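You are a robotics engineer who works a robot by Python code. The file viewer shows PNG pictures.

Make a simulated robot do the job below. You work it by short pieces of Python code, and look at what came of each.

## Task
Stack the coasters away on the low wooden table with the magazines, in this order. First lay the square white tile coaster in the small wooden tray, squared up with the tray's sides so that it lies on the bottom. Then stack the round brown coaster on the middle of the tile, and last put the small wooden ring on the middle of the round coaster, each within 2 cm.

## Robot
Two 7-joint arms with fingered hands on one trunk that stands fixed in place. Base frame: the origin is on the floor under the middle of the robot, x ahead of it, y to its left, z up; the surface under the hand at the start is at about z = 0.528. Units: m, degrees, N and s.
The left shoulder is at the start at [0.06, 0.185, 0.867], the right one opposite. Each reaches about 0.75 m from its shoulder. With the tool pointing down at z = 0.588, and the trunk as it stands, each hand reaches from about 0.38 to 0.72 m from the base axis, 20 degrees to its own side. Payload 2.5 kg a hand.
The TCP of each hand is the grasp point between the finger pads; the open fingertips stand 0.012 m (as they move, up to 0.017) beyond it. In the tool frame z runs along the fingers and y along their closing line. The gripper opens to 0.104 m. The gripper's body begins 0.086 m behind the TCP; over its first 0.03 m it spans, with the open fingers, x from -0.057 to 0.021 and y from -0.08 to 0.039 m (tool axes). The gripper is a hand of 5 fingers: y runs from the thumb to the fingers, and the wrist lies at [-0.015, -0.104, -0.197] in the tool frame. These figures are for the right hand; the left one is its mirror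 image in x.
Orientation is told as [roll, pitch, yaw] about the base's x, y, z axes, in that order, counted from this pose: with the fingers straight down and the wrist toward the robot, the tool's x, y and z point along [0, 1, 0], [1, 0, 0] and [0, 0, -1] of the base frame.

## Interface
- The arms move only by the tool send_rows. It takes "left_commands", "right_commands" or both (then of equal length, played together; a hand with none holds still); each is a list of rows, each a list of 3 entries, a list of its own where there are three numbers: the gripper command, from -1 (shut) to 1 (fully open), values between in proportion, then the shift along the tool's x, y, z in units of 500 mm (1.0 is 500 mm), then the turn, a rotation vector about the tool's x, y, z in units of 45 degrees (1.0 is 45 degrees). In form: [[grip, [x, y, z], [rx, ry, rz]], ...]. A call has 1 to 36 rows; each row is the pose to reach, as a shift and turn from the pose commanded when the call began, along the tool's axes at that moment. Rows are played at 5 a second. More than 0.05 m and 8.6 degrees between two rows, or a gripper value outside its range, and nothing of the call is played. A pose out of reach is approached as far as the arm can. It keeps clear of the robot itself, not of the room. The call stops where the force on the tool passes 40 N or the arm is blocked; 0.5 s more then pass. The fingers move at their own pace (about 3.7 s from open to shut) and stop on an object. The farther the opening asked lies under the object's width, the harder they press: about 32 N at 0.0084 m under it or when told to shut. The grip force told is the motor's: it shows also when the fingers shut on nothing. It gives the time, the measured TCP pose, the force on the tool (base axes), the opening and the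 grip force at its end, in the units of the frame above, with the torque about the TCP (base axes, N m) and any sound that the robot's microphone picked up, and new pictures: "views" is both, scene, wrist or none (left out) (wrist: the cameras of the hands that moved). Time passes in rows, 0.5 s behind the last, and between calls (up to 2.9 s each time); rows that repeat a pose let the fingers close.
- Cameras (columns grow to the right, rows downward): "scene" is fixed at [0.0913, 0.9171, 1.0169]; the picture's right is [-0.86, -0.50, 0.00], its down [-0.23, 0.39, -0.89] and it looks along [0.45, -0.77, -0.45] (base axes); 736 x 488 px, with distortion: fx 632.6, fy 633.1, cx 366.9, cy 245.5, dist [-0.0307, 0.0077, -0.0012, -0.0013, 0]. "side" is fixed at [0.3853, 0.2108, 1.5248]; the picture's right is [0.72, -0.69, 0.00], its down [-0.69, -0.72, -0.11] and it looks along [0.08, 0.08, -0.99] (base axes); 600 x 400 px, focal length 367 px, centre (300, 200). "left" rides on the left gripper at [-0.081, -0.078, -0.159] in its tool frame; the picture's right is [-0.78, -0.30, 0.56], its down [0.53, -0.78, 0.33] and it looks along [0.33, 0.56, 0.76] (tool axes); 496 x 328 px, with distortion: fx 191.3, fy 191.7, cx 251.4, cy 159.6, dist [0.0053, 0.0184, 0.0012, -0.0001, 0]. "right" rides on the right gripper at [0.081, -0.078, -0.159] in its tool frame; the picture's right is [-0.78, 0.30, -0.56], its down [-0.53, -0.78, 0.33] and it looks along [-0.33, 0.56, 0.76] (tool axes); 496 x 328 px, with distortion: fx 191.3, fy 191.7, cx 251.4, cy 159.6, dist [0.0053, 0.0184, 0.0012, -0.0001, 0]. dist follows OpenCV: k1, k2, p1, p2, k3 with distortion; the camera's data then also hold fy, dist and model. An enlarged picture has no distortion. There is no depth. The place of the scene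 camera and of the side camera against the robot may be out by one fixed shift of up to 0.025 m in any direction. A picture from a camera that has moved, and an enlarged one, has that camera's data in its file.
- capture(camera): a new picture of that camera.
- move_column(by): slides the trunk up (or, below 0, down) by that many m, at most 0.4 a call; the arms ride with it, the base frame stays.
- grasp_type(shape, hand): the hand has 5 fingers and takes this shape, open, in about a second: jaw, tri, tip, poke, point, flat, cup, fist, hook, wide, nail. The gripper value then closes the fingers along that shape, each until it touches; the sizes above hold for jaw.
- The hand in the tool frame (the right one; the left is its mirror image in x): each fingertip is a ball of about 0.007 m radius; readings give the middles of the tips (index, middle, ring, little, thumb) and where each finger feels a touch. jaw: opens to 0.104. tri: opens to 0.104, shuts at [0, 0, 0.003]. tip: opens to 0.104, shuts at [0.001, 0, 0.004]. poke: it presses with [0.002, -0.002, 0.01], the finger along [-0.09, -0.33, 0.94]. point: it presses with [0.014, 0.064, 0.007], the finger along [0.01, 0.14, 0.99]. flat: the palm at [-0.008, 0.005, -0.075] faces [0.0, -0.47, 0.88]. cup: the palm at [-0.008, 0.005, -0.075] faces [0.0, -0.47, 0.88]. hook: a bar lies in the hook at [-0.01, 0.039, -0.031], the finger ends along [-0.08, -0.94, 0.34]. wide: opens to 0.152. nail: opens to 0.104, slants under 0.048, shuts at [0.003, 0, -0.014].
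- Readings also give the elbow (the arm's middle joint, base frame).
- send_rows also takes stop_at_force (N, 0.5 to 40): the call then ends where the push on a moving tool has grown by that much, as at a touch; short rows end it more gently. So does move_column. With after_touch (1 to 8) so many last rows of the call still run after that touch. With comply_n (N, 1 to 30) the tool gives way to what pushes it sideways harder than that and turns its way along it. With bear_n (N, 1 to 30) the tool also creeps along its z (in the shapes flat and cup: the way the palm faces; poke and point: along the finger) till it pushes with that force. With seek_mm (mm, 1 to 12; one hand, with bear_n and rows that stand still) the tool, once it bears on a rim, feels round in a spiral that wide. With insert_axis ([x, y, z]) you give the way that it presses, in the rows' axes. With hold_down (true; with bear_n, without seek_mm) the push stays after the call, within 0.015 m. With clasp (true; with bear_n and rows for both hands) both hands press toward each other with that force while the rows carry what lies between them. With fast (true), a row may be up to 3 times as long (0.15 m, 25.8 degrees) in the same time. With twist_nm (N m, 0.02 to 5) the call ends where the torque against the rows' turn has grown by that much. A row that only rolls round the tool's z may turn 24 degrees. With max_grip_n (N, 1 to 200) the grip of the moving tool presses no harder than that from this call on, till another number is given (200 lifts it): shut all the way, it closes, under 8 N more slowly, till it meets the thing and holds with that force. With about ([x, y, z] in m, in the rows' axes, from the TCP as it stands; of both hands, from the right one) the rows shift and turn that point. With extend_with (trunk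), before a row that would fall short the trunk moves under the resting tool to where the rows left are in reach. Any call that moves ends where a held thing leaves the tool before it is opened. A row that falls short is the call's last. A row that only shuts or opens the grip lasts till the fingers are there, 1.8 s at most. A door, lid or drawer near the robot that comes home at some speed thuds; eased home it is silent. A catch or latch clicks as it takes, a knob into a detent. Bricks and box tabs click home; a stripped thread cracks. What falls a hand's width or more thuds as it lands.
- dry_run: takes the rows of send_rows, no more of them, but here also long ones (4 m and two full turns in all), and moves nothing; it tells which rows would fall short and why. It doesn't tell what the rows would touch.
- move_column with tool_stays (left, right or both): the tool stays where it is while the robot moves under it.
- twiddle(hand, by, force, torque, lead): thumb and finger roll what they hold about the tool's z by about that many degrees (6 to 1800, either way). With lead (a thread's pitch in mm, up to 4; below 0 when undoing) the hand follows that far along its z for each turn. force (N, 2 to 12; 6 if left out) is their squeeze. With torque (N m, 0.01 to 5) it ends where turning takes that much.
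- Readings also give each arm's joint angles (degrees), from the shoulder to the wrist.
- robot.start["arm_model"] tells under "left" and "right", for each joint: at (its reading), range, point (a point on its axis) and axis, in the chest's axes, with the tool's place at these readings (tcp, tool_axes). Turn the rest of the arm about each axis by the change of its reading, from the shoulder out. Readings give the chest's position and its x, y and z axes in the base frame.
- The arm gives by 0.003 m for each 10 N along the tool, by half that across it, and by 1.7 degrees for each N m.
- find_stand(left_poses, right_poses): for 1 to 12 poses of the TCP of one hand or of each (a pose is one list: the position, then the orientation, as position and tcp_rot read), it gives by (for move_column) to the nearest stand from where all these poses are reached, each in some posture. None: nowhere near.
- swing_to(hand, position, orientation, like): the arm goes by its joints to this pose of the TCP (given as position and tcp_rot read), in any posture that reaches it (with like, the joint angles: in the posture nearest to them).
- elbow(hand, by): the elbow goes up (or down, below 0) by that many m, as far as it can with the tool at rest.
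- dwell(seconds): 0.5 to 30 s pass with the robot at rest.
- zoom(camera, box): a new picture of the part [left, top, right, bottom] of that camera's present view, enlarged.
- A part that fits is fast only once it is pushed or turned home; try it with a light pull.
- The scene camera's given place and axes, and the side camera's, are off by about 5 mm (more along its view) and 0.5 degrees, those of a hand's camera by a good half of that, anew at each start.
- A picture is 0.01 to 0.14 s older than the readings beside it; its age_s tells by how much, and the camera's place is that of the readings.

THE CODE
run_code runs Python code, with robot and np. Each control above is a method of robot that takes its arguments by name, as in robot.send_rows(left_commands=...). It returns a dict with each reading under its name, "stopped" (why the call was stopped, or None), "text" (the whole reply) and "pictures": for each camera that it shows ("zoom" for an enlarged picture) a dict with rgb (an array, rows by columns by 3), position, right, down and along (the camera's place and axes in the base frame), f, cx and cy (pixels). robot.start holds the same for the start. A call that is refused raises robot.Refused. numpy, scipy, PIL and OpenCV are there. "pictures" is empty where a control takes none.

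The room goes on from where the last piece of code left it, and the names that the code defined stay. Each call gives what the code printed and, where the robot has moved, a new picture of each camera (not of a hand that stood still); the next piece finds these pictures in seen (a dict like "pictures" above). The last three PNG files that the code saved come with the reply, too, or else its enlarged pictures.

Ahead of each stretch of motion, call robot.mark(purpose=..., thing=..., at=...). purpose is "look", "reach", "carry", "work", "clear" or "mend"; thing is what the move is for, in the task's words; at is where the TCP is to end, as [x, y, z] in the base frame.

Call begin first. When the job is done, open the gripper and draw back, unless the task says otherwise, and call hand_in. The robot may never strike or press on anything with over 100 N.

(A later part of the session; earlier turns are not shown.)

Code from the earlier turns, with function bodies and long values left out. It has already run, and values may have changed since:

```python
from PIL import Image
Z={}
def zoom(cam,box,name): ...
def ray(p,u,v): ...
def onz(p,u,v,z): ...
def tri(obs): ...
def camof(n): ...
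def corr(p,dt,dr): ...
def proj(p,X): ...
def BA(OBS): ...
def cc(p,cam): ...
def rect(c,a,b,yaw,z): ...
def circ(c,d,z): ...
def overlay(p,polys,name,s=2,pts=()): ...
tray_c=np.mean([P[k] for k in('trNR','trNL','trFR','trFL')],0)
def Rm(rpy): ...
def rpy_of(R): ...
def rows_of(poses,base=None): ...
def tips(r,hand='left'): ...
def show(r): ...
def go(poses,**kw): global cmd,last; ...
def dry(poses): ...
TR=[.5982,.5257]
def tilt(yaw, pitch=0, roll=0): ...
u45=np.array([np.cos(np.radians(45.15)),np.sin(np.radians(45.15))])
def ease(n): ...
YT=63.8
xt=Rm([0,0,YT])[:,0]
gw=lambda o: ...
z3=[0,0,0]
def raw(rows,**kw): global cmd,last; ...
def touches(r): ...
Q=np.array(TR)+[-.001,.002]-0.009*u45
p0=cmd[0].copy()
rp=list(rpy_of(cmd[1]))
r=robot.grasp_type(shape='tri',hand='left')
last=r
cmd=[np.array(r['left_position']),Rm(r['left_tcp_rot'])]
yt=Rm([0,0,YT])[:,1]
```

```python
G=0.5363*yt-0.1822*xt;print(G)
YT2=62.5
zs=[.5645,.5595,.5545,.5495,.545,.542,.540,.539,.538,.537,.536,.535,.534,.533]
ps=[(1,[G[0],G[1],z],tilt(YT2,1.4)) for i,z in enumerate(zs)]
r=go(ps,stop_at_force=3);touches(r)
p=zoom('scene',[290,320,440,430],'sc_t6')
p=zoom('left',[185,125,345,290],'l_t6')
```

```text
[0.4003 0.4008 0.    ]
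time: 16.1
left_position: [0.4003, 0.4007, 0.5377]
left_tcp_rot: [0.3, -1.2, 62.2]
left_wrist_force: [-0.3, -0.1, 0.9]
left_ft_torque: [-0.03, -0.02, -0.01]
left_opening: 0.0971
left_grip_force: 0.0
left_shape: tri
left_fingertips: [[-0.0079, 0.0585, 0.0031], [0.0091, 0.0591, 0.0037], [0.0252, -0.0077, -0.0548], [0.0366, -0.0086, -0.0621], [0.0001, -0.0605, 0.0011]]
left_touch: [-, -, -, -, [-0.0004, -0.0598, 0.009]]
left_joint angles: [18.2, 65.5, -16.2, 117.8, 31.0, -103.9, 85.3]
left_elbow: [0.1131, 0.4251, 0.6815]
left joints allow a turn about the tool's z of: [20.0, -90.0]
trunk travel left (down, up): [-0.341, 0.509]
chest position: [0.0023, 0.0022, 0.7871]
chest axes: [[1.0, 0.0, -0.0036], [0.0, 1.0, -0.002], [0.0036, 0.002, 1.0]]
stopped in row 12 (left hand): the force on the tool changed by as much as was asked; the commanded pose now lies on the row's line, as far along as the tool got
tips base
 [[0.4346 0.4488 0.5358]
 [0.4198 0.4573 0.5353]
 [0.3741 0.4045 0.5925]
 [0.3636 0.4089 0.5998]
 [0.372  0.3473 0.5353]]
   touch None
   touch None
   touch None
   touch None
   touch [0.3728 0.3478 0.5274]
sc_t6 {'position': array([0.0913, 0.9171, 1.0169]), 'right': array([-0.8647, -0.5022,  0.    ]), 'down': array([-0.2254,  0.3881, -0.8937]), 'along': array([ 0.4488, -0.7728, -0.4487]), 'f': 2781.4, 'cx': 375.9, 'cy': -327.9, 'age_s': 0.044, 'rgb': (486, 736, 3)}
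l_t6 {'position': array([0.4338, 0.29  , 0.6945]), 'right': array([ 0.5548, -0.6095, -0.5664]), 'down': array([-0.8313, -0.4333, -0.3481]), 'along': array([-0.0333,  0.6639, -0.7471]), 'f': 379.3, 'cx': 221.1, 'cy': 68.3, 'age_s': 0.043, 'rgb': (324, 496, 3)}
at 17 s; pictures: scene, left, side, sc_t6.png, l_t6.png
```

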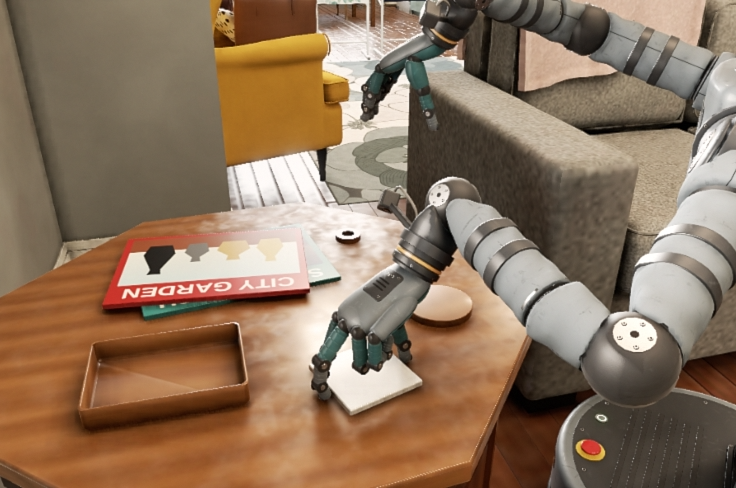

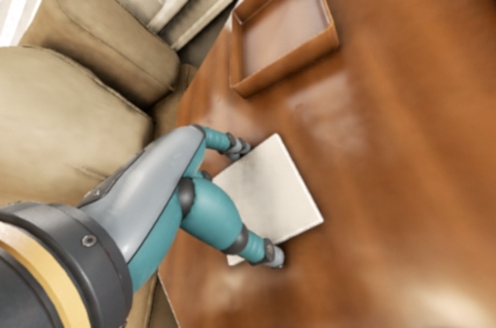

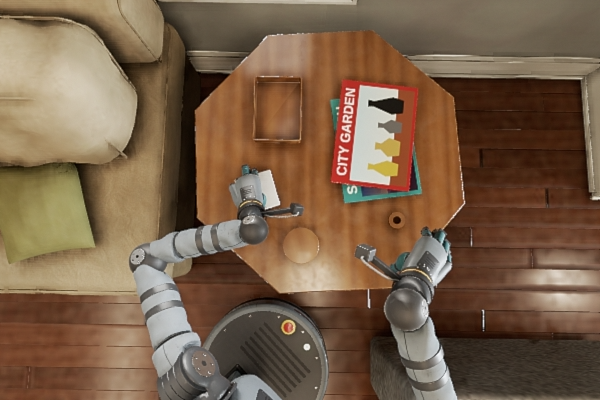

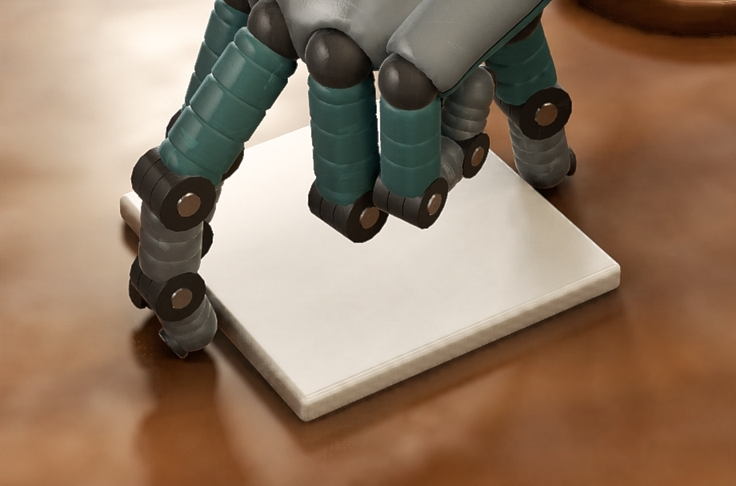

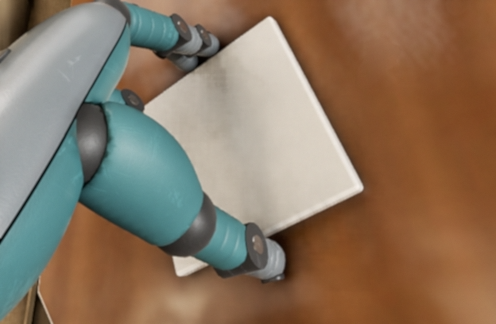

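```python
r=raw([[-1,z3,z3]]*2,max_grip_n=9)
touches(r)
p=zoom('scene',[290,320,440,430],'sc_t7')
p=zoom('left',[185,125,345,290],'l_t7')
```

```text
time: 19.9
left_position: [0.3995, 0.3996, 0.5378]
left_tcp_rot: [0.3, -1.2, 62.3]
left_wrist_force: [-0.1, -0.5, 2.7]
left_mean force: [-0.21, -0.49, 1.97]
left_ft_torque: [-0.07, 0.06, 0.01]
left_opening: 0.0944
left_grip_force: 9.5
left_shape: tri
left_fingertips: [[-0.0085, 0.0573, 0.0036], [0.0087, 0.0566, 0.0039], [0.0253, -0.007, -0.0618], [0.036, -0.008, -0.0665], [-0.0001, -0.0527, 0.0024]]
left_touch: [[-0.0087, 0.0513, 0.0043], [0.0091, 0.0519, 0.0037], -, -, [0.0003, -0.0492, 0.0022]]
left_joint angles: [18.5, 65.3, -16.3, 117.7, 31.0, -104.1, 85.2]
left_elbow: [0.1137, 0.4272, 0.6849]
left joints allow a turn about the tool's z of: [20.0, -90.0]
trunk travel left (down, up): [-0.341, 0.509]
chest position: [0.0021, 0.0021, 0.7871]
chest axes: [[1.0, 0.0001, -0.0033], [-0.0001, 1.0, -0.0018], [0.0033, 0.0018, 1.0]]
tips base
 [[0.4337 0.4464 0.5354]
 [0.4181 0.4538 0.5351]
 [0.3735 0.4039 0.5996]
 [0.3636 0.4079 0.6043]
 [0.3751 0.353  0.5343]]
   touch [0.4311 0.4411 0.5345]
   touch [0.4156 0.4498 0.5352]
   touch None
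   touch None
   touch [0.3764 0.3562 0.5346]
sc_t7 {'position': array([0.0913, 0.9171, 1.0169]), 'right': array([-0.8647, -0.5022,  0.    ]), 'down': array([-0.2254,  0.3881, -0.8937]), 'along': array([ 0.4488, -0.7728, -0.4487]), 'f': 2781.4, 'cx': 375.9, 'cy': -327.9, 'age_s': 0.019, 'rgb': (486, 736, 3)}
l_t7 {'position': array([0.4348, 0.2885, 0.6952]), 'right': array([ 0.5528, -0.6098, -0.568 ]), 'down': array([-0.8326, -0.4319, -0.3466]), 'along': array([-0.0339,  0.6645, -0.7465]), 'f': 379.3, 'cx': 221.1, 'cy': 68.3, 'age_s': 0.045, 'rgb': (324, 496, 3)}
at 20 s; pictures: scene, side, sc_t7.png, l_t7.png
```

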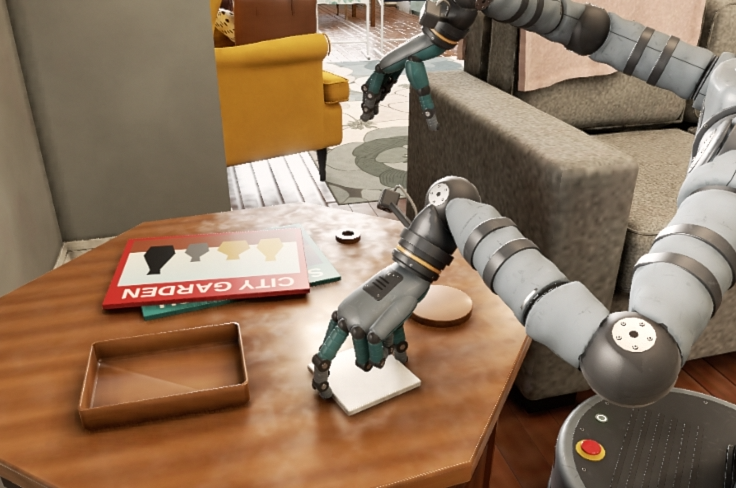

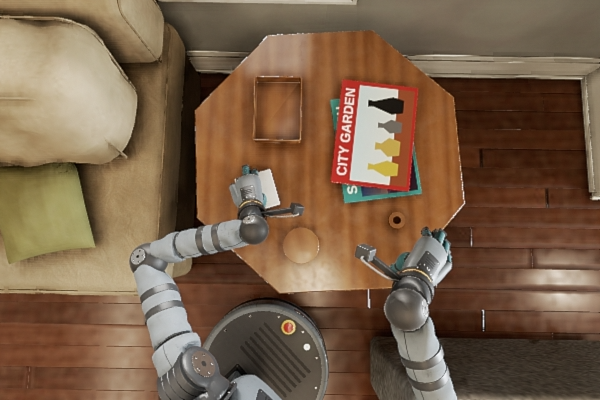

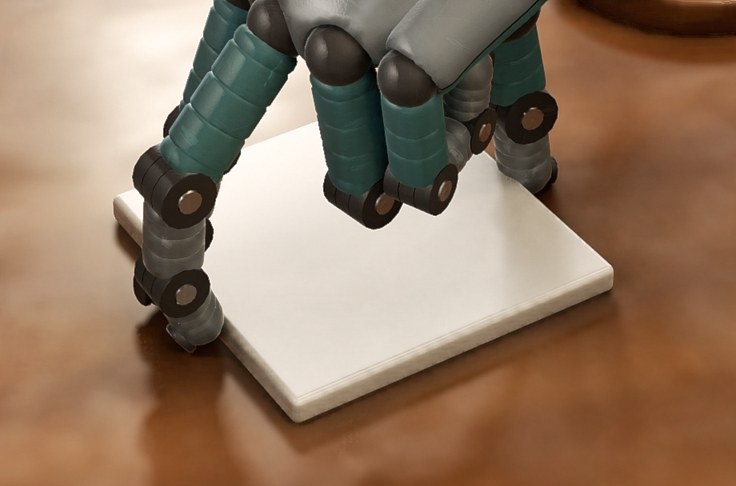

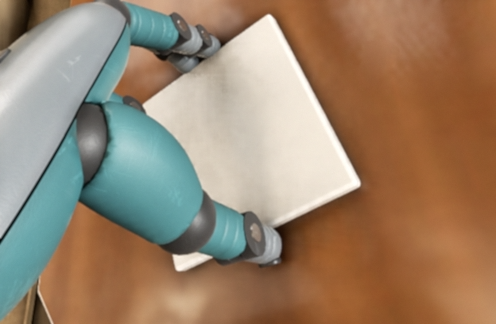

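```python
robot.mark(purpose='carry',thing='square white tile coaster',at=[float(Q[0]),float(Q[1]),0.543])
grasp_tile=last
p0=cmd[0].copy();rp=list(rpy_of(cmd[1]))
r=go([(-1,p0+[0,0,dz],rp) for dz in(.002,.005,.009,.014,.020,.025)])
touches(r)
p=zoom('scene',[285,290,445,420],'sc_t8')
p=zoom('left',[185,125,345,290],'l_t8')
```

```text
time: 21.6
left_position: [0.4005, 0.4018, 0.563]
left_tcp_rot: [0.3, -1.3, 62.3]
left_wrist_force: [0.2, 0.4, -0.8]
left_ft_torque: [0.01, 0.0, -0.01]
left_opening: 0.0944
left_grip_force: 8.7
left_shape: tri
left_fingertips: [[-0.0078, 0.0568, 0.0037], [0.0087, 0.0566, 0.0039], [0.0257, -0.0053, -0.0651], [0.0385, -0.0057, -0.0713], [-0.0012, -0.0533, 0.0026]]
left_touch: [[-0.0084, 0.0521, 0.0035], [0.0092, 0.0518, 0.0039], -, -, [-0.0013, -0.0471, 0.0019]]
left_joint angles: [22.1, 65.9, -15.2, 118.5, 33.2, -107.7, 83.2]
left_elbow: [0.1213, 0.4313, 0.6848]
left joints allow a turn about the tool's z of: [100.0, -10.0]
trunk travel left (down, up): [-0.341, 0.509]
chest position: [0.0025, 0.0024, 0.7871]
chest axes: [[1.0, 0.0, -0.0038], [0.0, 1.0, -0.0021], [0.0038, 0.0021, 1.0]]
tips base
 [[0.4338 0.4485 0.5605]
 [0.4191 0.456  0.5604]
 [0.3749 0.4076 0.6281]
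 [0.3633 0.413  0.6344]
 [0.3768 0.3541 0.5592]]
   touch [0.4322 0.4441 0.5606]
   touch [0.4164 0.452  0.5603]
   touch None
   touch None
   touch [0.3798 0.3595 0.56  ]
sc_t8 {'position': array([0.0913, 0.9171, 1.0169]), 'right': array([-0.8647, -0.5022,  0.    ]), 'down': array([-0.2254,  0.3881, -0.8937]), 'along': array([ 0.4488, -0.7728, -0.4487]), 'f': 2356.0, 'cx': 374.5, 'cy': -165.9, 'age_s': 0.019, 'rgb': (486, 736, 3)}
l_t8 {'position': array([0.4358, 0.29  , 0.7186]), 'right': array([ 0.5535, -0.6094, -0.5677]), 'down': array([-0.8322, -0.4312, -0.3486]), 'along': array([-0.0323,  0.6653, -0.7458]), 'f': 379.3, 'cx': 221.1, 'cy': 68.3, 'age_s': 0.044, 'rgb': (324, 496, 3)}
at 22 s; pictures: scene, left, side, sc_t8.png, l_t8.png
```

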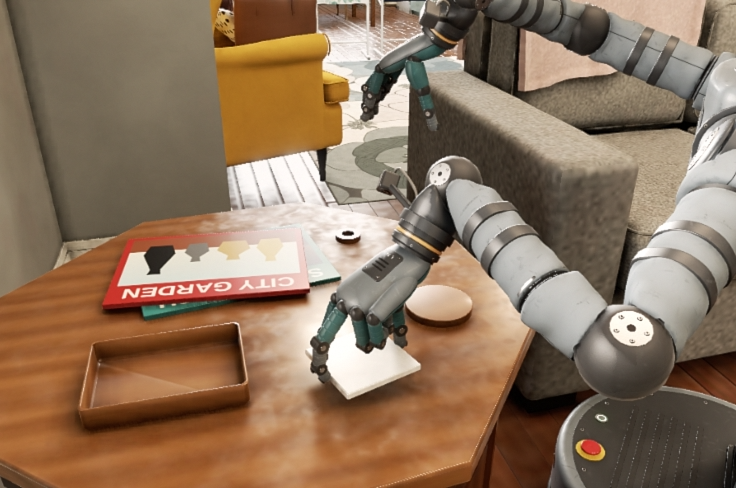

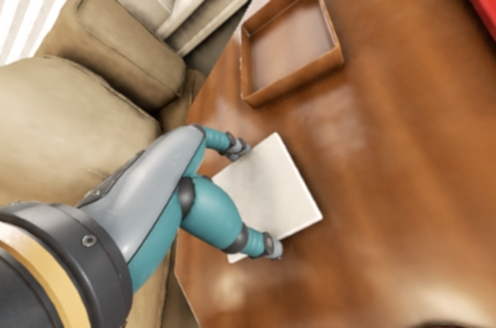

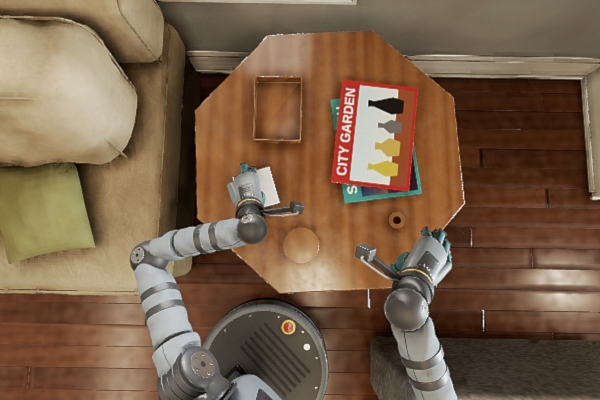

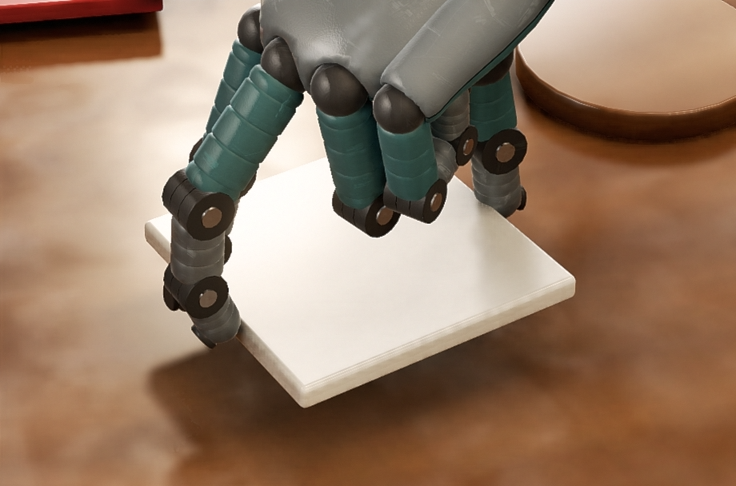

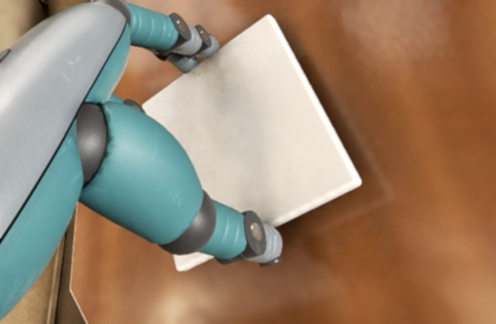

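```python
def arc(p0,p1,ztop,y0,y1,n,g0,g1=None,pit0=1.4,pit1=1.4,a=.3,b=.3):
    # smooth arch from p0 to p1; rises first, sinks last
    p0=np.array(p0,float);p1=np.array(p1,float);out=[]
    g1=g0 if g1 is None else g1
    for t in np.arange(1,n+1)/n:
        s=t*t*(3-2*t)
        up=np.sin(min(t/a,1)*np.pi/2);dn=min((1-t)/b,1);dn=dn*dn*(3-2*dn)
        z=ztop-(ztop-p0[2])*(1-up)-(ztop-p1[2])*(1-dn)
        out.append((g0+(g1-g0)*s,[*(p0[:2]+(p1[:2]-p0[:2])*s),z],tilt(y0+(y1-y0)*s,pit0+(pit1-pit0)*s)))
    return out
Q=np.array([.5972,.5275])-0.008*u45
ps=arc(cmd[0],[*Q,.578],.595,62.3,45.3,14,-1)
d=dry(ps+[(-1,[*Q,.540],tilt(45.3,1.4))])
if d['text'].startswith('every row'):
    r=go(ps);touches(r)
    p=zoom('scene',[60,280,280,440],'sc_t9')
    p=zoom('left',[170,90,380,320],'l_t9')
    p=zoom('side',[220,68,340,148],'si_t9')
```

```text
every row is in reach
left fingertips at the last pose, as now bent (base frame): [[0.638, 0.558, 0.54], [0.626, 0.57, 0.539], [0.569, 0.536, 0.606], [0.56, 0.543, 0.612], [0.556, 0.485, 0.537]]
time: 25.4
left_position: [0.5917, 0.5226, 0.5793]
left_tcp_rot: [-0.4, -1.7, 45.2]
left_wrist_force: [0.4, -1.1, -0.9]
left_ft_torque: [0.01, 0.03, 0.02]
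left_opening: 0.0945
left_grip_force: 9.6
left_shape: tri
left_fingertips: [[-0.0078, 0.0568, 0.0037], [0.0087, 0.0566, 0.0039], [0.0258, -0.0039, -0.0659], [0.0385, -0.0057, -0.0713], [0.0002, -0.0525, 0.0025]]
left_touch: [[-0.0081, 0.0519, 0.0037], [0.0092, 0.0522, 0.0036], -, -, [0.0001, -0.0475, 0.0024]]
left_joint angles: [72.4, 40.6, -29.5, 32.8, 24.6, -66.2, 26.6]
left_elbow: [0.2656, 0.355, 0.7413]
left joints allow a turn about the tool's z of: [20.0, -10.0]
trunk travel left (down, up): [-0.341, 0.509]
chest position: [0.0036, 0.0025, 0.7862]
chest axes: [[1.0, 0.0, -0.0048], [0.0, 1.0, -0.0024], [0.0048, 0.0024, 1.0]]
tips base
 [[0.6373 0.5574 0.5773]
 [0.6255 0.5689 0.577 ]
 [0.5689 0.537  0.6449]
 [0.5585 0.5445 0.6501]
 [0.5546 0.4855 0.5752]]
   touch [0.6341 0.5538 0.5772]
   touch [0.622  0.5662 0.5772]
   touch None
   touch None
   touch [0.5582 0.489  0.5755]
sc_t9 {'position': array([0.0913, 0.9171, 1.0169]), 'right': array([-0.8647, -0.5022,  0.    ]), 'down': array([-0.2254,  0.3881, -0.8937]), 'along': array([ 0.4488, -0.7728, -0.4487]), 'f': 1901.6, 'cx': 963.6, 'cy': -103.9, 'age_s': 0.017, 'rgb': (486, 736, 3)}
l_t9 {'position': array([0.59  , 0.4071, 0.7354]), 'right': array([ 0.3552, -0.7476, -0.5612]), 'down': array([-0.9184, -0.1672, -0.3584]), 'along': array([ 0.1741,  0.6427, -0.7461]), 'f': 273.1, 'cx': 214.8, 'cy': 99.2, 'age_s': 0.043, 'rgb': (324, 496, 3)}
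si_t9 {'position': array([0.3853, 0.2108, 1.5248]), 'right': array([ 0.7217, -0.6922,  0.    ]), 'down': array([-0.6877, -0.7169, -0.1146]), 'along': array([ 0.0793,  0.0827, -0.9934]), 'f': 1835.1, 'cx': 400.0, 'cy': 660.0, 'age_s': 0.029, 'rgb': (400, 600, 3)}
at 25 s; pictures: scene, left, side, sc_t9.png, l_t9.png, si_t9.png
```

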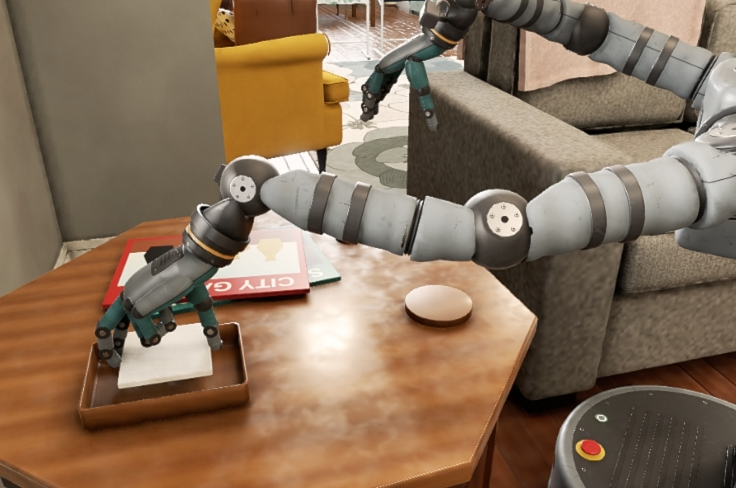

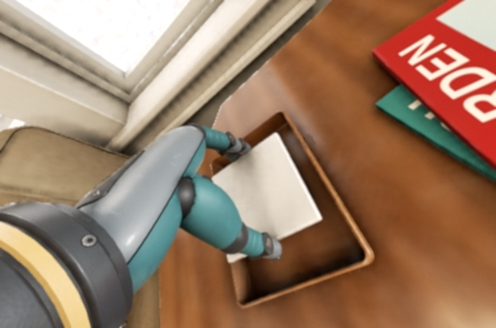

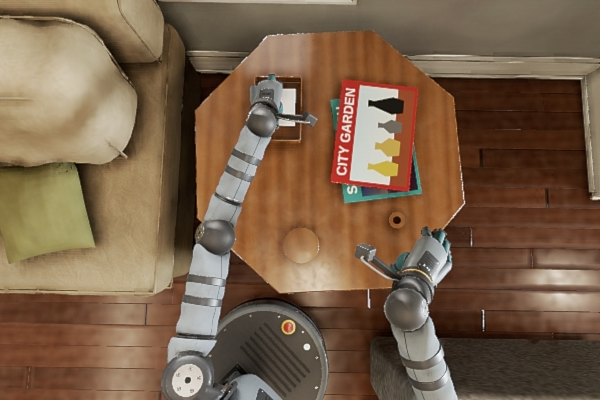

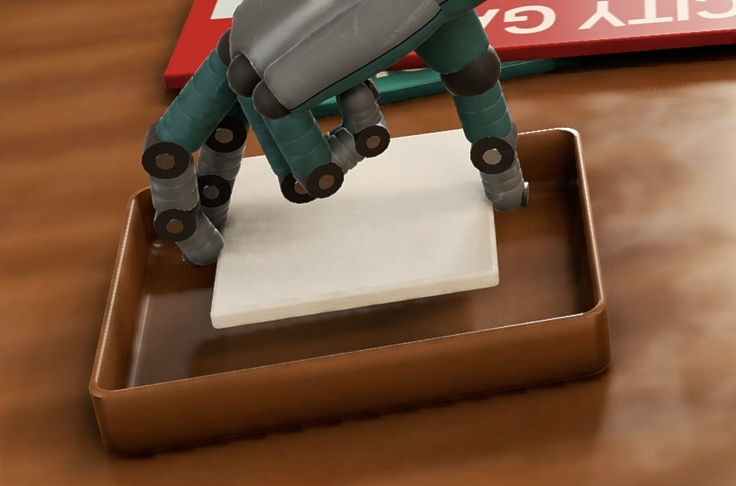

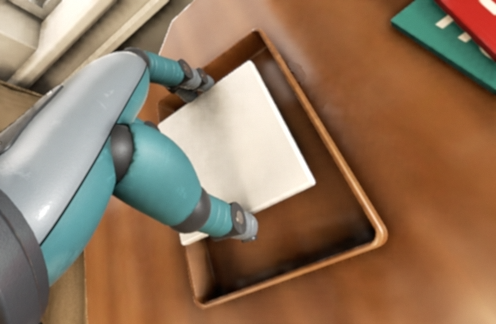

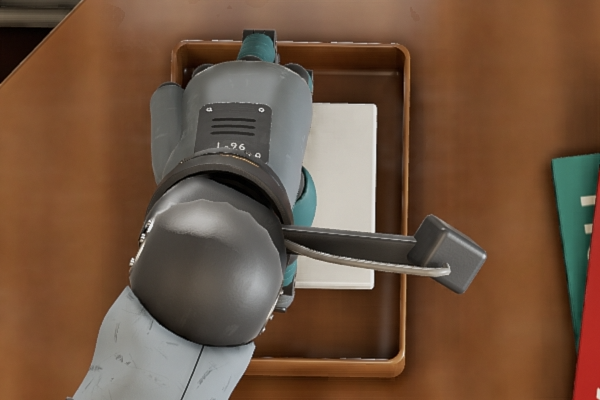

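```python
v45=np.array([-u45[1],u45[0]])
def uv(X): d=np.array(X)[:2]-tray_c[:2];return np.array([d@u45,d@v45,X[2]])
S=cc(Z['sc_t9'],'scene');D=cc(Z['si_t9'],'side');L=Z['l_t9']
print('tile NR',uv(tri([(S,484,127),(D,374,286)])[0]),uv(onz(D,374,286,.5765)),uv(onz(L,313,181,.5765)))
print('tile FR',uv(onz(D,377,103,.5775)),uv(onz(L,249,60,.5775)))
print('tile NL',uv(onz(S,499,272,.5765)),uv(onz(L,182,246,.5765)))
print('tile FL',uv(onz(S,210,314,.5775)),uv(onz(L,157,124,.5775)))
print('tray from left',[uv(onz(L,u,v,.5577)) for u,v in((260,27),(391,239),(196,310))])
```

```text
tile NR [-0.0523 -0.0479  0.5738] [-0.0539 -0.0479  0.5765] [-0.0525 -0.0463  0.5765]
tile FR [ 0.0466 -0.0477  0.5775] [ 0.045  -0.0457  0.5775]
tile NL [-0.0529  0.0551  0.5765] [-0.0534  0.0516  0.5765]
tile FL [0.047  0.0541 0.5775] [0.046  0.0521 0.5775]
tray from left [array([ 0.0855, -0.0635,  0.5577]), array([-0.0891, -0.0641,  0.5577]), array([-0.0888,  0.0657,  0.5577])]
at 25 s; pictures: none, as the robot has not moved
```

```python
Q=Q-0.0018*v45
zs=[.573,.568,.563,.558,.553,.549,.546,.544,.5425,.541,.5395,.538,.5365,.535]
r=go([(-1,[*Q,z],tilt(45.3,1.1)) for z in zs],stop_at_force=3);touches(r)
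p=zoom('scene',[60,280,280,440],'sc_t10')
p=zoom('left',[170,90,380,320],'l_t10')
```

```text
time: 28.4
left_position: [0.5938, 0.5227, 0.5427]
left_tcp_rot: [-0.3, -1.2, 45.3]
left_wrist_force: [-0.3, -0.6, 1.8]
left_ft_torque: [0.0, -0.03, 0.0]
left_opening: 0.0939
left_grip_force: 8.6
left_shape: tri
left_fingertips: [[-0.0078, 0.0568, 0.0037], [0.0087, 0.0566, 0.0039], [0.0258, -0.0039, -0.0659], [0.0385, -0.0057, -0.0713], [-0.0007, -0.0541, 0.0029]]
left_touch: [[-0.0096, 0.0523, 0.004], [0.0092, 0.0522, 0.0038], -, -, [-0.0005, -0.0477, 0.0016]]
left_joint angles: [71.5, 38.0, -29.3, 25.6, 24.1, -59.8, 26.0]
left_elbow: [0.2755, 0.3439, 0.7331]
left joints allow a turn about the tool's z of: [20.0, -10.0]
trunk travel left (down, up): [-0.341, 0.509]
chest position: [0.0034, 0.0022, 0.7862]
chest axes: [[1.0, 0.0, -0.0045], [0.0, 1.0, -0.002], [0.0045, 0.002, 1.0]]
stopped in row 12 (left hand): the force on the tool changed by as much as was asked; the commanded pose now lies on the row's line, as far along as the tool got
tips base
 [[0.6394 0.5576 0.5402]
 [0.6275 0.5691 0.5399]
 [0.5715 0.5373 0.6084]
 [0.5611 0.5449 0.6137]
 [0.5563 0.4838 0.5387]]
   touch [0.6375 0.5532 0.5398]
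   touch [0.624  0.5663 0.5399]
   touch None
   touch None
   touch [0.5606 0.4885 0.5401]
sc_t10 {'position': array([0.0913, 0.9171, 1.0169]), 'right': array([-0.8647, -0.5022,  0.    ]), 'down': array([-0.2254,  0.3881, -0.8937]), 'along': array([ 0.4488, -0.7728, -0.4487]), 'f': 1901.6, 'cx': 963.6, 'cy': -103.9, 'age_s': 0.02, 'rgb': (486, 736, 3)}
l_t10 {'position': array([0.5941, 0.4074, 0.7009]), 'right': array([ 0.3536, -0.75  , -0.5588]), 'down': array([-0.9205, -0.1729, -0.3504]), 'along': array([ 0.1661,  0.6384, -0.7516]), 'f': 273.1, 'cx': 214.8, 'cy': 99.2, 'age_s': 0.045, 'rgb': (324, 496, 3)}
at 28 s; pictures: scene, left, side, sc_t10.png, l_t10.png
```

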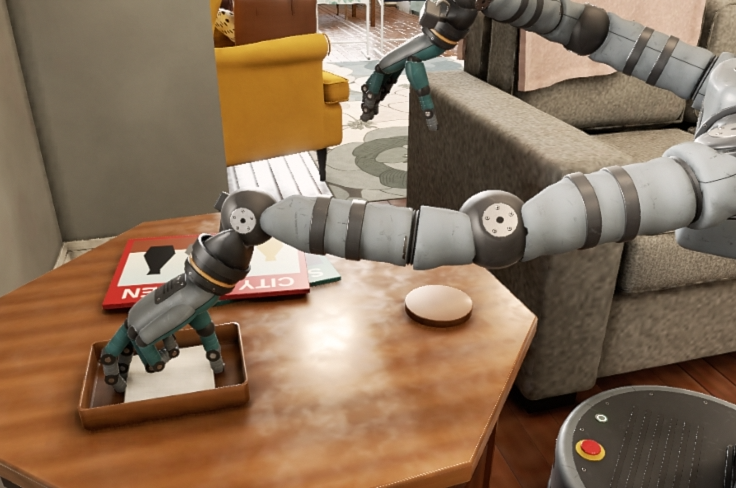

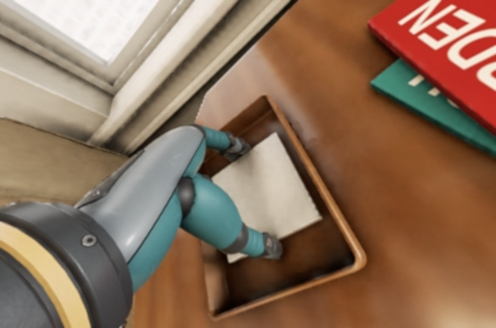

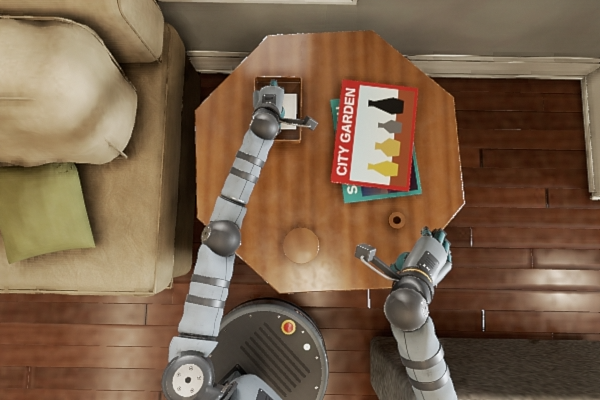

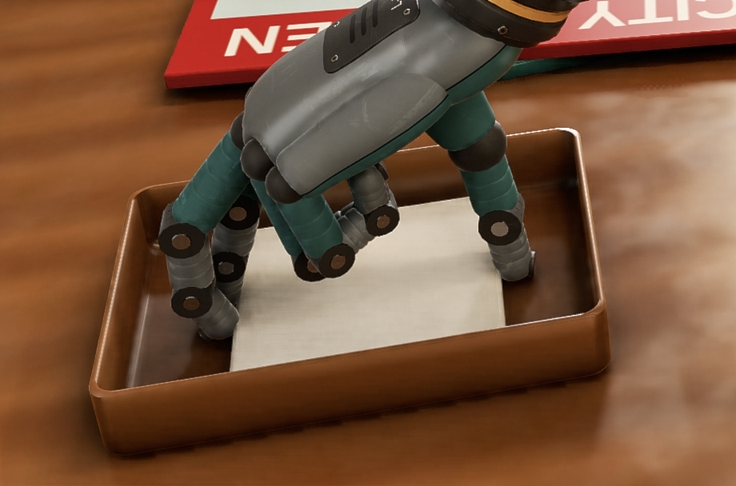

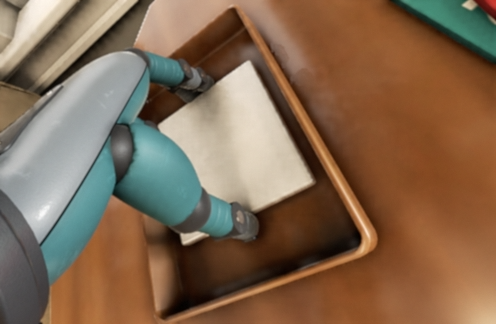

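```python
p0=cmd[0].copy();rp=list(rpy_of(cmd[1]))
u3=np.array([*u45,0])
rel=[(1,p0,rp),(1,p0+u3*.001+[0,0,.003],rp),(1,p0+u3*.001+[0,0,.012],rp),(1,p0+[0,0,.028],rp)]
YR=15
RD=np.array([.3875,.2145])
ps=arc(rel[-1][1],[*RD,.562],.60,45.3,YR,15,1,pit0=1.1,pit1=1.2,a=.2)
d=dry(rel+ps+[(1,[*RD,.537],tilt(YR,1.2))])
print(np.max(np.linalg.norm(np.diff(np.array([p[1] for p in rel+ps]),axis=0),axis=1)))
if d['text'].startswith('every row'):
    robot.mark(purpose='clear',thing='square white tile coaster',at=[float(x) for x in rel[-1][1]])
    r=go(rel)
    if not r['stopped']:
        robot.mark(purpose='reach',thing='round brown coaster',at=[float(RD[0]),float(RD[1]),0.538])
        r=go(ps)
        p=zoom('left',[185,125,345,290],'l_r1')
        overlay(p,[circ(RD,.0955,.5385),circ(RD,.0955,.5275)],'o1',s=2,pts=tips(last))
        p=zoom('scene',[370,240,510,340],'sc_r1')
        overlay(cc(p,'scene'),[circ(RD,.0955,.5385)],'o2',s=1,pts=tips(last))
        p=zoom('side',[220,68,340,148],'si_r1')
        for n in('o1','o2','si_r1'):Image.open(n+'.png').save(n+'.png')
```

```text
every row is in reach
left fingertips at the last pose, as now bent (base frame): [[0.445, 0.22, 0.534], [0.441, 0.237, 0.533], [0.376, 0.236, 0.601], [0.371, 0.247, 0.607], [0.336, 0.198, 0.531]]
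0.037032375757842934
time: 30.5
left_position: [0.5934, 0.5216, 0.5697]
left_tcp_rot: [-0.2, -1.2, 45.3]
left_wrist_force: [1.1, -0.1, 0.3]
left_ft_torque: [-0.02, -0.02, 0.03]
left_opening: 0.101
left_grip_force: 0.0
left_shape: tri
left_fingertips: [[-0.009, 0.0586, 0.0025], [0.009, 0.0591, 0.0042], [0.0261, -0.0074, -0.056], [0.0358, -0.0082, -0.0628], [-0.0013, -0.0607, 0.0016]]
left_joint angles: [73.2, 39.2, -29.2, 29.3, 23.8, -64.6, 25.9]
left_elbow: [0.2738, 0.3492, 0.74]
left joints allow a turn about the tool's z of: [20.0, -10.0]
trunk travel left (down, up): [-0.341, 0.509]
chest position: [0.0035, 0.0023, 0.7862]
chest axes: [[1.0, 0.0, -0.0047], [0.0, 1.0, -0.0022], [0.0047, 0.0022, 1.0]]
tips base
 [[0.641  0.5569 0.5685]
 [0.6286 0.57   0.5667]
 [0.5687 0.534  0.6254]
 [0.5611 0.5402 0.6322]
 [0.5517 0.4776 0.5668]]
time: 34.0
left_position: [0.3869, 0.2138, 0.5614]
left_tcp_rot: [0.2, -1.4, 15.1]
left_wrist_force: [-0.2, -0.2, -0.6]
left_ft_torque: [0.0, 0.02, 0.01]
left_opening: 0.1011
left_grip_force: 0.1
left_shape: tri
left_fingertips: [[-0.009, 0.0586, 0.0025], [0.009, 0.0591, 0.0042], [0.0256, -0.0061, -0.0546], [0.0365, -0.0081, -0.0621], [-0.0013, -0.0607, 0.0016]]
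left_joint angles: [27.4, 51.9, -27.3, 140.2, 31.8, -105.4, 63.0]
left_elbow: [0.1591, 0.3919, 0.6409]
left joints allow a turn about the tool's z of: [240.0, -10.0]
trunk travel left (down, up): [-0.341, 0.509]
chest position: [0.0018, 0.0015, 0.7873]
chest axes: [[1.0, 0.0, -0.0037], [0.0, 1.0, -0.0015], [0.0037, 0.0015, 1.0]]
tips base
 [[0.4459 0.2204 0.5603]
 [0.4417 0.2379 0.5587]
 [0.3731 0.2364 0.6159]
 [0.3682 0.2463 0.6234]
 [0.3287 0.1968 0.5583]]
l_r1 {'position': array([0.3289, 0.1118, 0.7175]), 'right': array([-0.0704, -0.8212, -0.5663]), 'down': array([-0.8812,  0.3172, -0.3504]), 'along': array([ 0.4674,  0.4744, -0.746 ]), 'f': 379.3, 'cx': 221.1, 'cy': 68.3, 'age_s': 0.044, 'rgb': (324, 496, 3)}
sc_r1 {'position': array([0.0913, 0.9171, 1.0169]), 'right': array([-0.8647, -0.5022,  0.    ]), 'down': array([-0.2254,  0.3881, -0.8937]), 'along': array([ 0.4488, -0.7728, -0.4487]), 'f': 3067.6, 'cx': 12.0, 'cy': 26.7, 'age_s': 0.018, 'rgb': (486, 736, 3)}
si_r1 {'position': array([0.3853, 0.2108, 1.5248]), 'right': array([ 0.7217, -0.6922,  0.    ]), 'down': array([-0.6877, -0.7169, -0.1146]), 'along': array([ 0.0793,  0.0827, -0.9934]), 'f': 1835.1, 'cx': 400.0, 'cy': 660.0, 'age_s': 0.029, 'rgb': (400, 600, 3)}
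at 34 s; pictures: scene, left, side, o1.png, o2.png, si_r1.png
```

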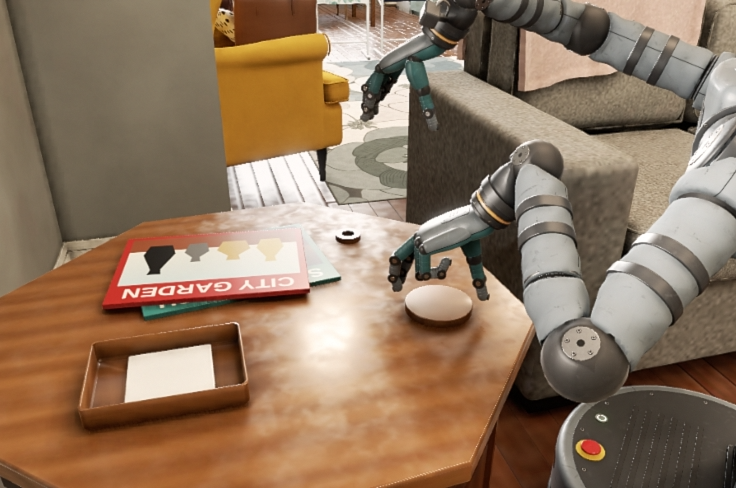

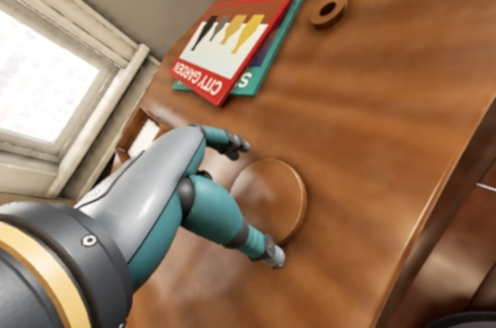

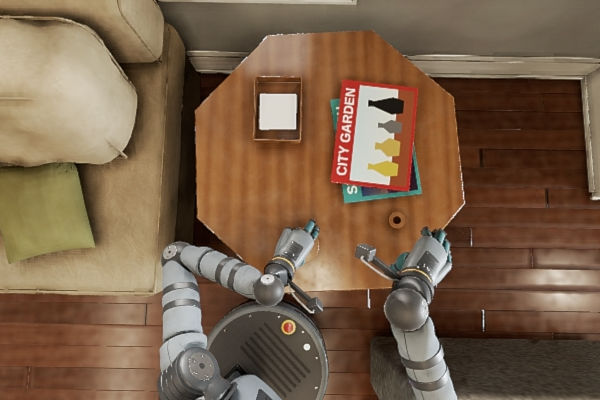

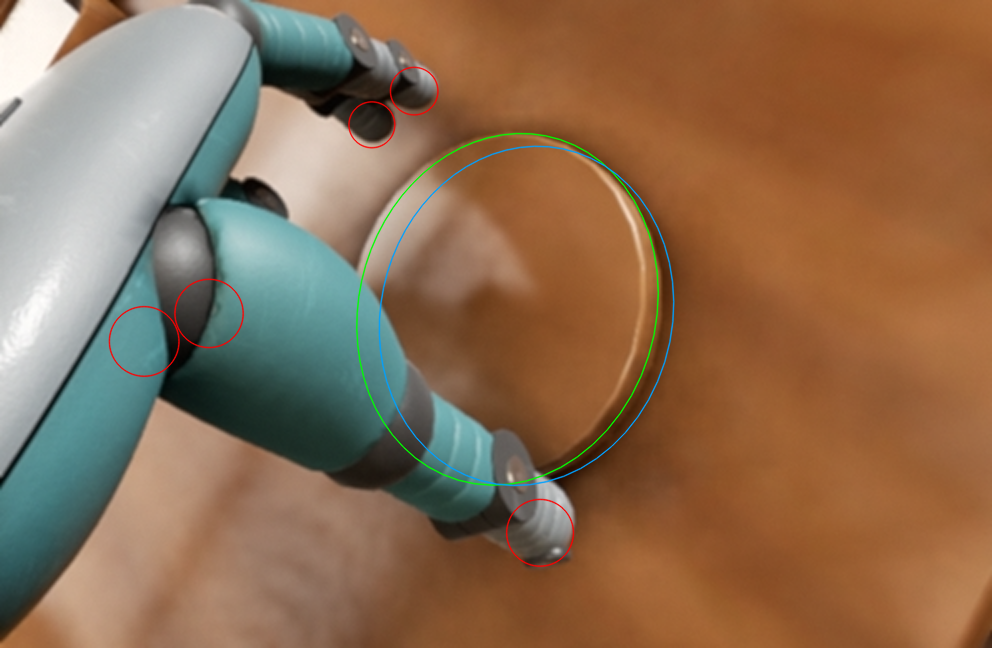

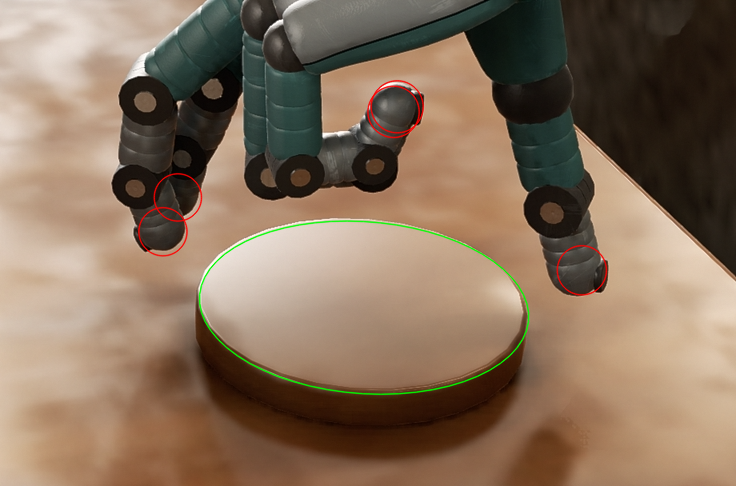

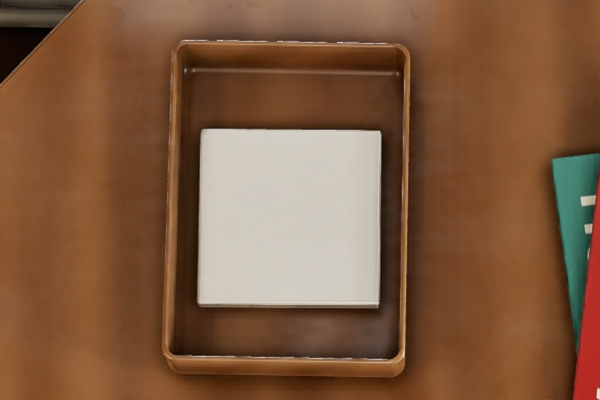

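```python
D=cc(Z['si_r1'],'side')
tc=np.array([onz(D,u,v,.5402) for u,v in((201,128),(382,130),(380,305),(197,303))]);TC=tc.mean(0);print('tile centre',TC,uv(TC))
RD=np.array([.3882,.2160])
zs=[.557,.552,.547,.543,.5405,.539,.538,.537,.536,.535,.534,.533]
r=go([(1,[*RD,z],tilt(YR,1.4)) for z in zs],stop_at_force=2.5);touches(r)
if r['left_position'][2]<.5405:
    r=raw([[-1,z3,z3]]*2,max_grip_n=9);touches(r)
p=zoom('scene',[370,240,510,340],'sc_r2')
p=zoom('left',[185,125,345,290],'l_r2')
```

```text
tile centre [0.5963 0.5235 0.5402] [-0.0029 -0.0002  0.5402]
time: 36.4
left_position: [0.3886, 0.2155, 0.5378]
left_tcp_rot: [0.2, -1.3, 15.2]
left_wrist_force: [-1.0, -0.4, 1.3]
left_ft_torque: [0.0, 0.02, 0.02]
left_opening: 0.1011
left_grip_force: 0.0
left_shape: tri
left_fingertips: [[-0.009, 0.0586, 0.0025], [0.009, 0.0591, 0.0042], [0.0256, -0.0061, -0.0546], [0.0365, -0.0081, -0.0621], [0.0, -0.0601, 0.0017]]
left_touch: [-, -, -, -, [0.0, -0.0602, 0.0098]]
left_joint angles: [23.0, 52.7, -28.6, 138.8, 27.9, -100.6, 63.4]
left_elbow: [0.1453, 0.3936, 0.6354]
left joints allow a turn about the tool's z of: [240.0, -20.0]
trunk travel left (down, up): [-0.342, 0.508]
chest position: [0.0017, 0.0014, 0.7873]
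chest axes: [[1.0, 0.0, -0.0036], [0.0, 1.0, -0.0014], [0.0036, 0.0014, 1.0]]
stopped in row 9 (left hand): the force on the tool changed by as much as was asked; the commanded pose now lies on the row's line, as far along as the tool got
tips base
 [[0.4475 0.2222 0.5366]
 [0.4433 0.2397 0.535 ]
 [0.3749 0.2381 0.5923]
 [0.3699 0.248  0.5998]
 [0.3307 0.1998 0.5347]]
   touch None
   touch None
   touch None
   touch None
   touch [0.3307 0.1998 0.5266]
time: 38.0
left_position: [0.3884, 0.2155, 0.5383]
left_tcp_rot: [0.2, -1.4, 15.1]
left_wrist_force: [0.1, -0.2, 3.1]
left_mean force: [-0.21, -0.12, 2.35]
left_ft_torque: [0.03, 0.03, 0.01]
left_opening: 0.0853
left_grip_force: 8.5
left_shape: tri
left_fingertips: [[-0.0094, 0.0491, 0.0035], [0.009, 0.0501, 0.0037], [0.025, -0.0072, -0.0621], [0.0371, -0.0078, -0.0671], [0.0006, -0.0533, 0.002]]
left_touch: [[-0.0075, 0.0447, 0.0041], [0.0083, 0.0473, 0.0062], -, -, [0.0, -0.0497, 0.0038]]
left_joint angles: [23.0, 52.7, -28.5, 138.9, 27.9, -100.6, 63.3]
left_elbow: [0.1453, 0.3936, 0.6354]
left joints allow a turn about the tool's z of: [240.0, -20.0]
trunk travel left (down, up): [-0.342, 0.508]
chest position: [0.0015, 0.0014, 0.7873]
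chest axes: [[1.0, 0.0, -0.0033], [0.0, 1.0, -0.0013], [0.0033, 0.0013, 1.0]]
tips base
 [[0.4383 0.2192 0.536 ]
 [0.4345 0.2373 0.5359]
 [0.3735 0.2372 0.6003]
 [0.3697 0.2486 0.6053]
 [0.3368 0.2022 0.535 ]]
   touch [0.4336 0.2199 0.5353]
   touch [0.432  0.2359 0.5333]
   touch None
   touch None
   touch [0.3405 0.2026 0.5333]
sc_r2 {'position': array([0.0913, 0.9171, 1.0169]), 'right': array([-0.8647, -0.5022,  0.    ]), 'down': array([-0.2254,  0.3881, -0.8937]), 'along': array([ 0.4488, -0.7728, -0.4487]), 'f': 3067.6, 'cx': 12.0, 'cy': 26.7, 'age_s': 0.036, 'rgb': (486, 736, 3)}
l_r2 {'position': array([0.3292, 0.1138, 0.6942]), 'right': array([-0.0712, -0.8204, -0.5675]), 'down': array([-0.882 ,  0.3174, -0.3482]), 'along': array([ 0.4658,  0.4757, -0.7462]), 'f': 379.3, 'cx': 221.1, 'cy': 68.3, 'age_s': 0.029, 'rgb': (324, 496, 3)}
at 38 s; pictures: scene, left, side, sc_r2.png, l_r2.png
```

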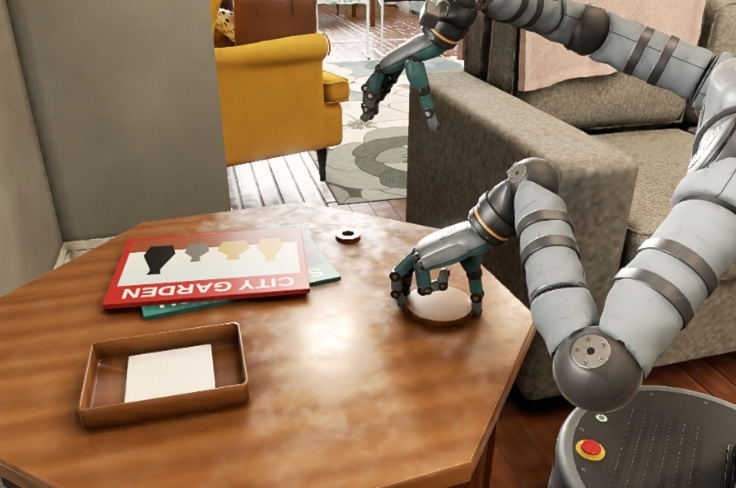

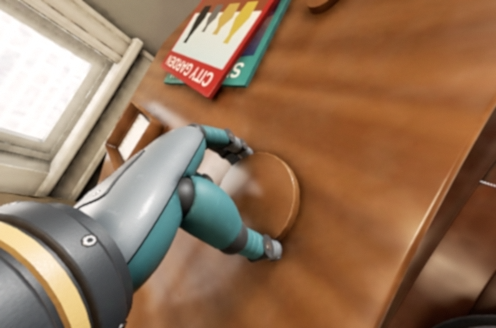

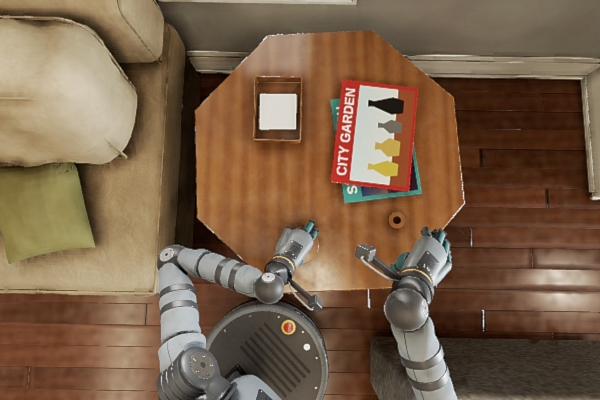

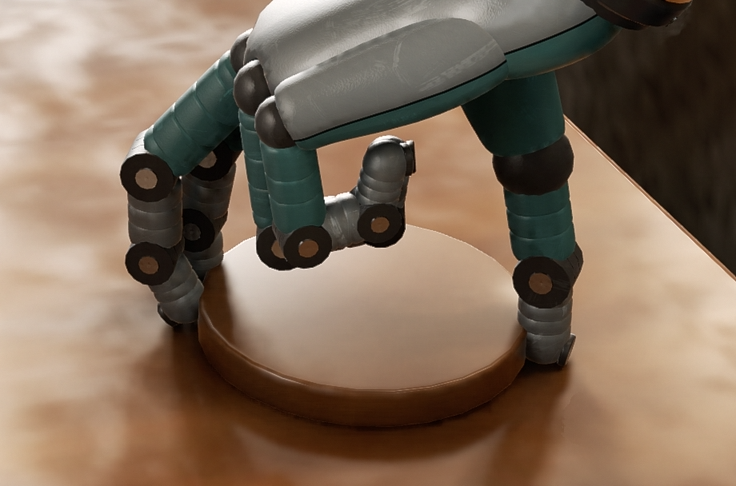

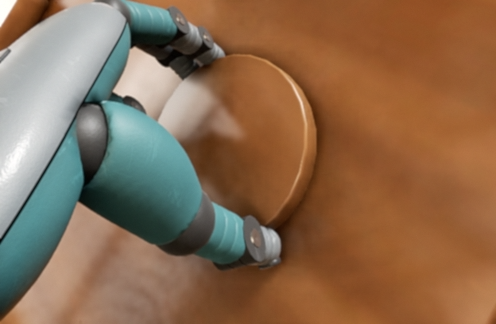

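```python
Q2=np.array([.5958,.5238])+0.001*u45
p0=cmd[0].copy();rp=list(rpy_of(cmd[1]))
lift=[(-1,p0+[0,0,dz],rp) for dz in(.003,.008,.015)]
ps=lift+arc(lift[-1][1],[*Q2,.577],.597,YR,45.3,19,-1,pit0=1.4,pit1=1.2)
d=dry(ps+[(-1,[*Q2,.546],tilt(45.3,1.2))])
if d['text'].startswith('every row'):
    robot.mark(purpose='carry',thing='round brown coaster',at=[float(Q2[0]),float(Q2[1]),0.551])
    r=go(ps);touches(r)
    p=zoom('scene',[60,280,280,440],'sc_r3')
    p=zoom('left',[170,90,380,320],'l_r3')
    p=zoom('side',[220,68,340,148],'si_r3')
    overlay(cc(Z['sc_r3'],'scene'),[circ(TC,.0945,r['left_position'][2]+.001)],'sc_r3',s=1)
    overlay(cc(Z['si_r3'],'side'),[circ(TC,.0945,r['left_position'][2]+.001)],'si_r3',s=1)
```

```text
every row is in reach
left fingertips at the last pose, as now bent (base frame): [[0.637, 0.552, 0.542], [0.625, 0.566, 0.542], [0.573, 0.535, 0.607], [0.564, 0.542, 0.612], [0.559, 0.485, 0.542]]
time: 42.8
left_position: [0.5965, 0.5246, 0.5784]
left_tcp_rot: [0.0, -1.1, 45.0]
left_wrist_force: [-0.4, 0.3, -1.1]
left_ft_torque: [0.02, -0.01, 0.01]
left_opening: 0.0852
left_grip_force: 8.9
left_shape: tri
left_fingertips: [[-0.0094, 0.0491, 0.0035], [0.009, 0.0501, 0.0037], [0.0252, -0.0037, -0.0644], [0.0369, -0.0059, -0.0696], [0.0006, -0.0533, 0.002]]
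left_touch: [[-0.0075, 0.0448, 0.0034], [0.0088, 0.0444, 0.0038], -, -, [0.0003, -0.048, 0.0021]]
left_joint angles: [76.7, 37.3, -27.8, 23.6, 21.3, -62.9, 23.3]
left_elbow: [0.2798, 0.3415, 0.7532]
left joints allow a turn about the tool's z of: [20.0, -10.0]
trunk travel left (down, up): [-0.342, 0.508]
chest position: [0.0041, 0.0015, 0.7859]
chest axes: [[1.0, 0.0, -0.0048], [0.0, 1.0, -0.0022], [0.0048, 0.0022, 1.0]]
tips base
 [[0.6379 0.5527 0.5758]
 [0.6256 0.5664 0.5757]
 [0.5752 0.5389 0.6427]
 [0.5653 0.5456 0.6479]
 [0.5584 0.4874 0.5754]]
   touch [0.6335 0.551  0.5759]
   touch [0.6217 0.5623 0.5755]
   touch None
   touch None
   touch [0.5624 0.4909 0.5754]
sc_r3 {'position': array([0.0913, 0.9171, 1.0169]), 'right': array([-0.8647, -0.5022,  0.    ]), 'down': array([-0.2254,  0.3881, -0.8937]), 'along': array([ 0.4488, -0.7728, -0.4487]), 'f': 1901.6, 'cx': 963.6, 'cy': -103.9, 'age_s': 0.038, 'rgb': (486, 736, 3)}
l_r3 {'position': array([0.5968, 0.4094, 0.7349]), 'right': array([ 0.3495, -0.7498, -0.5619]), 'down': array([-0.9222, -0.1694, -0.3477]), 'along': array([ 0.1654,  0.6396, -0.7506]), 'f': 273.1, 'cx': 214.8, 'cy': 99.2, 'age_s': 0.031, 'rgb': (324, 496, 3)}
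si_r3 {'position': array([0.3853, 0.2108, 1.5248]), 'right': array([ 0.7217, -0.6922,  0.    ]), 'down': array([-0.6877, -0.7169, -0.1146]), 'along': array([ 0.0793,  0.0827, -0.9934]), 'f': 1835.1, 'cx': 400.0, 'cy': 660.0, 'age_s': 0.049, 'rgb': (400, 600, 3)}
at 43 s; pictures: scene, left, side, l_r3.png, sc_r3.png, si_r3.png
```

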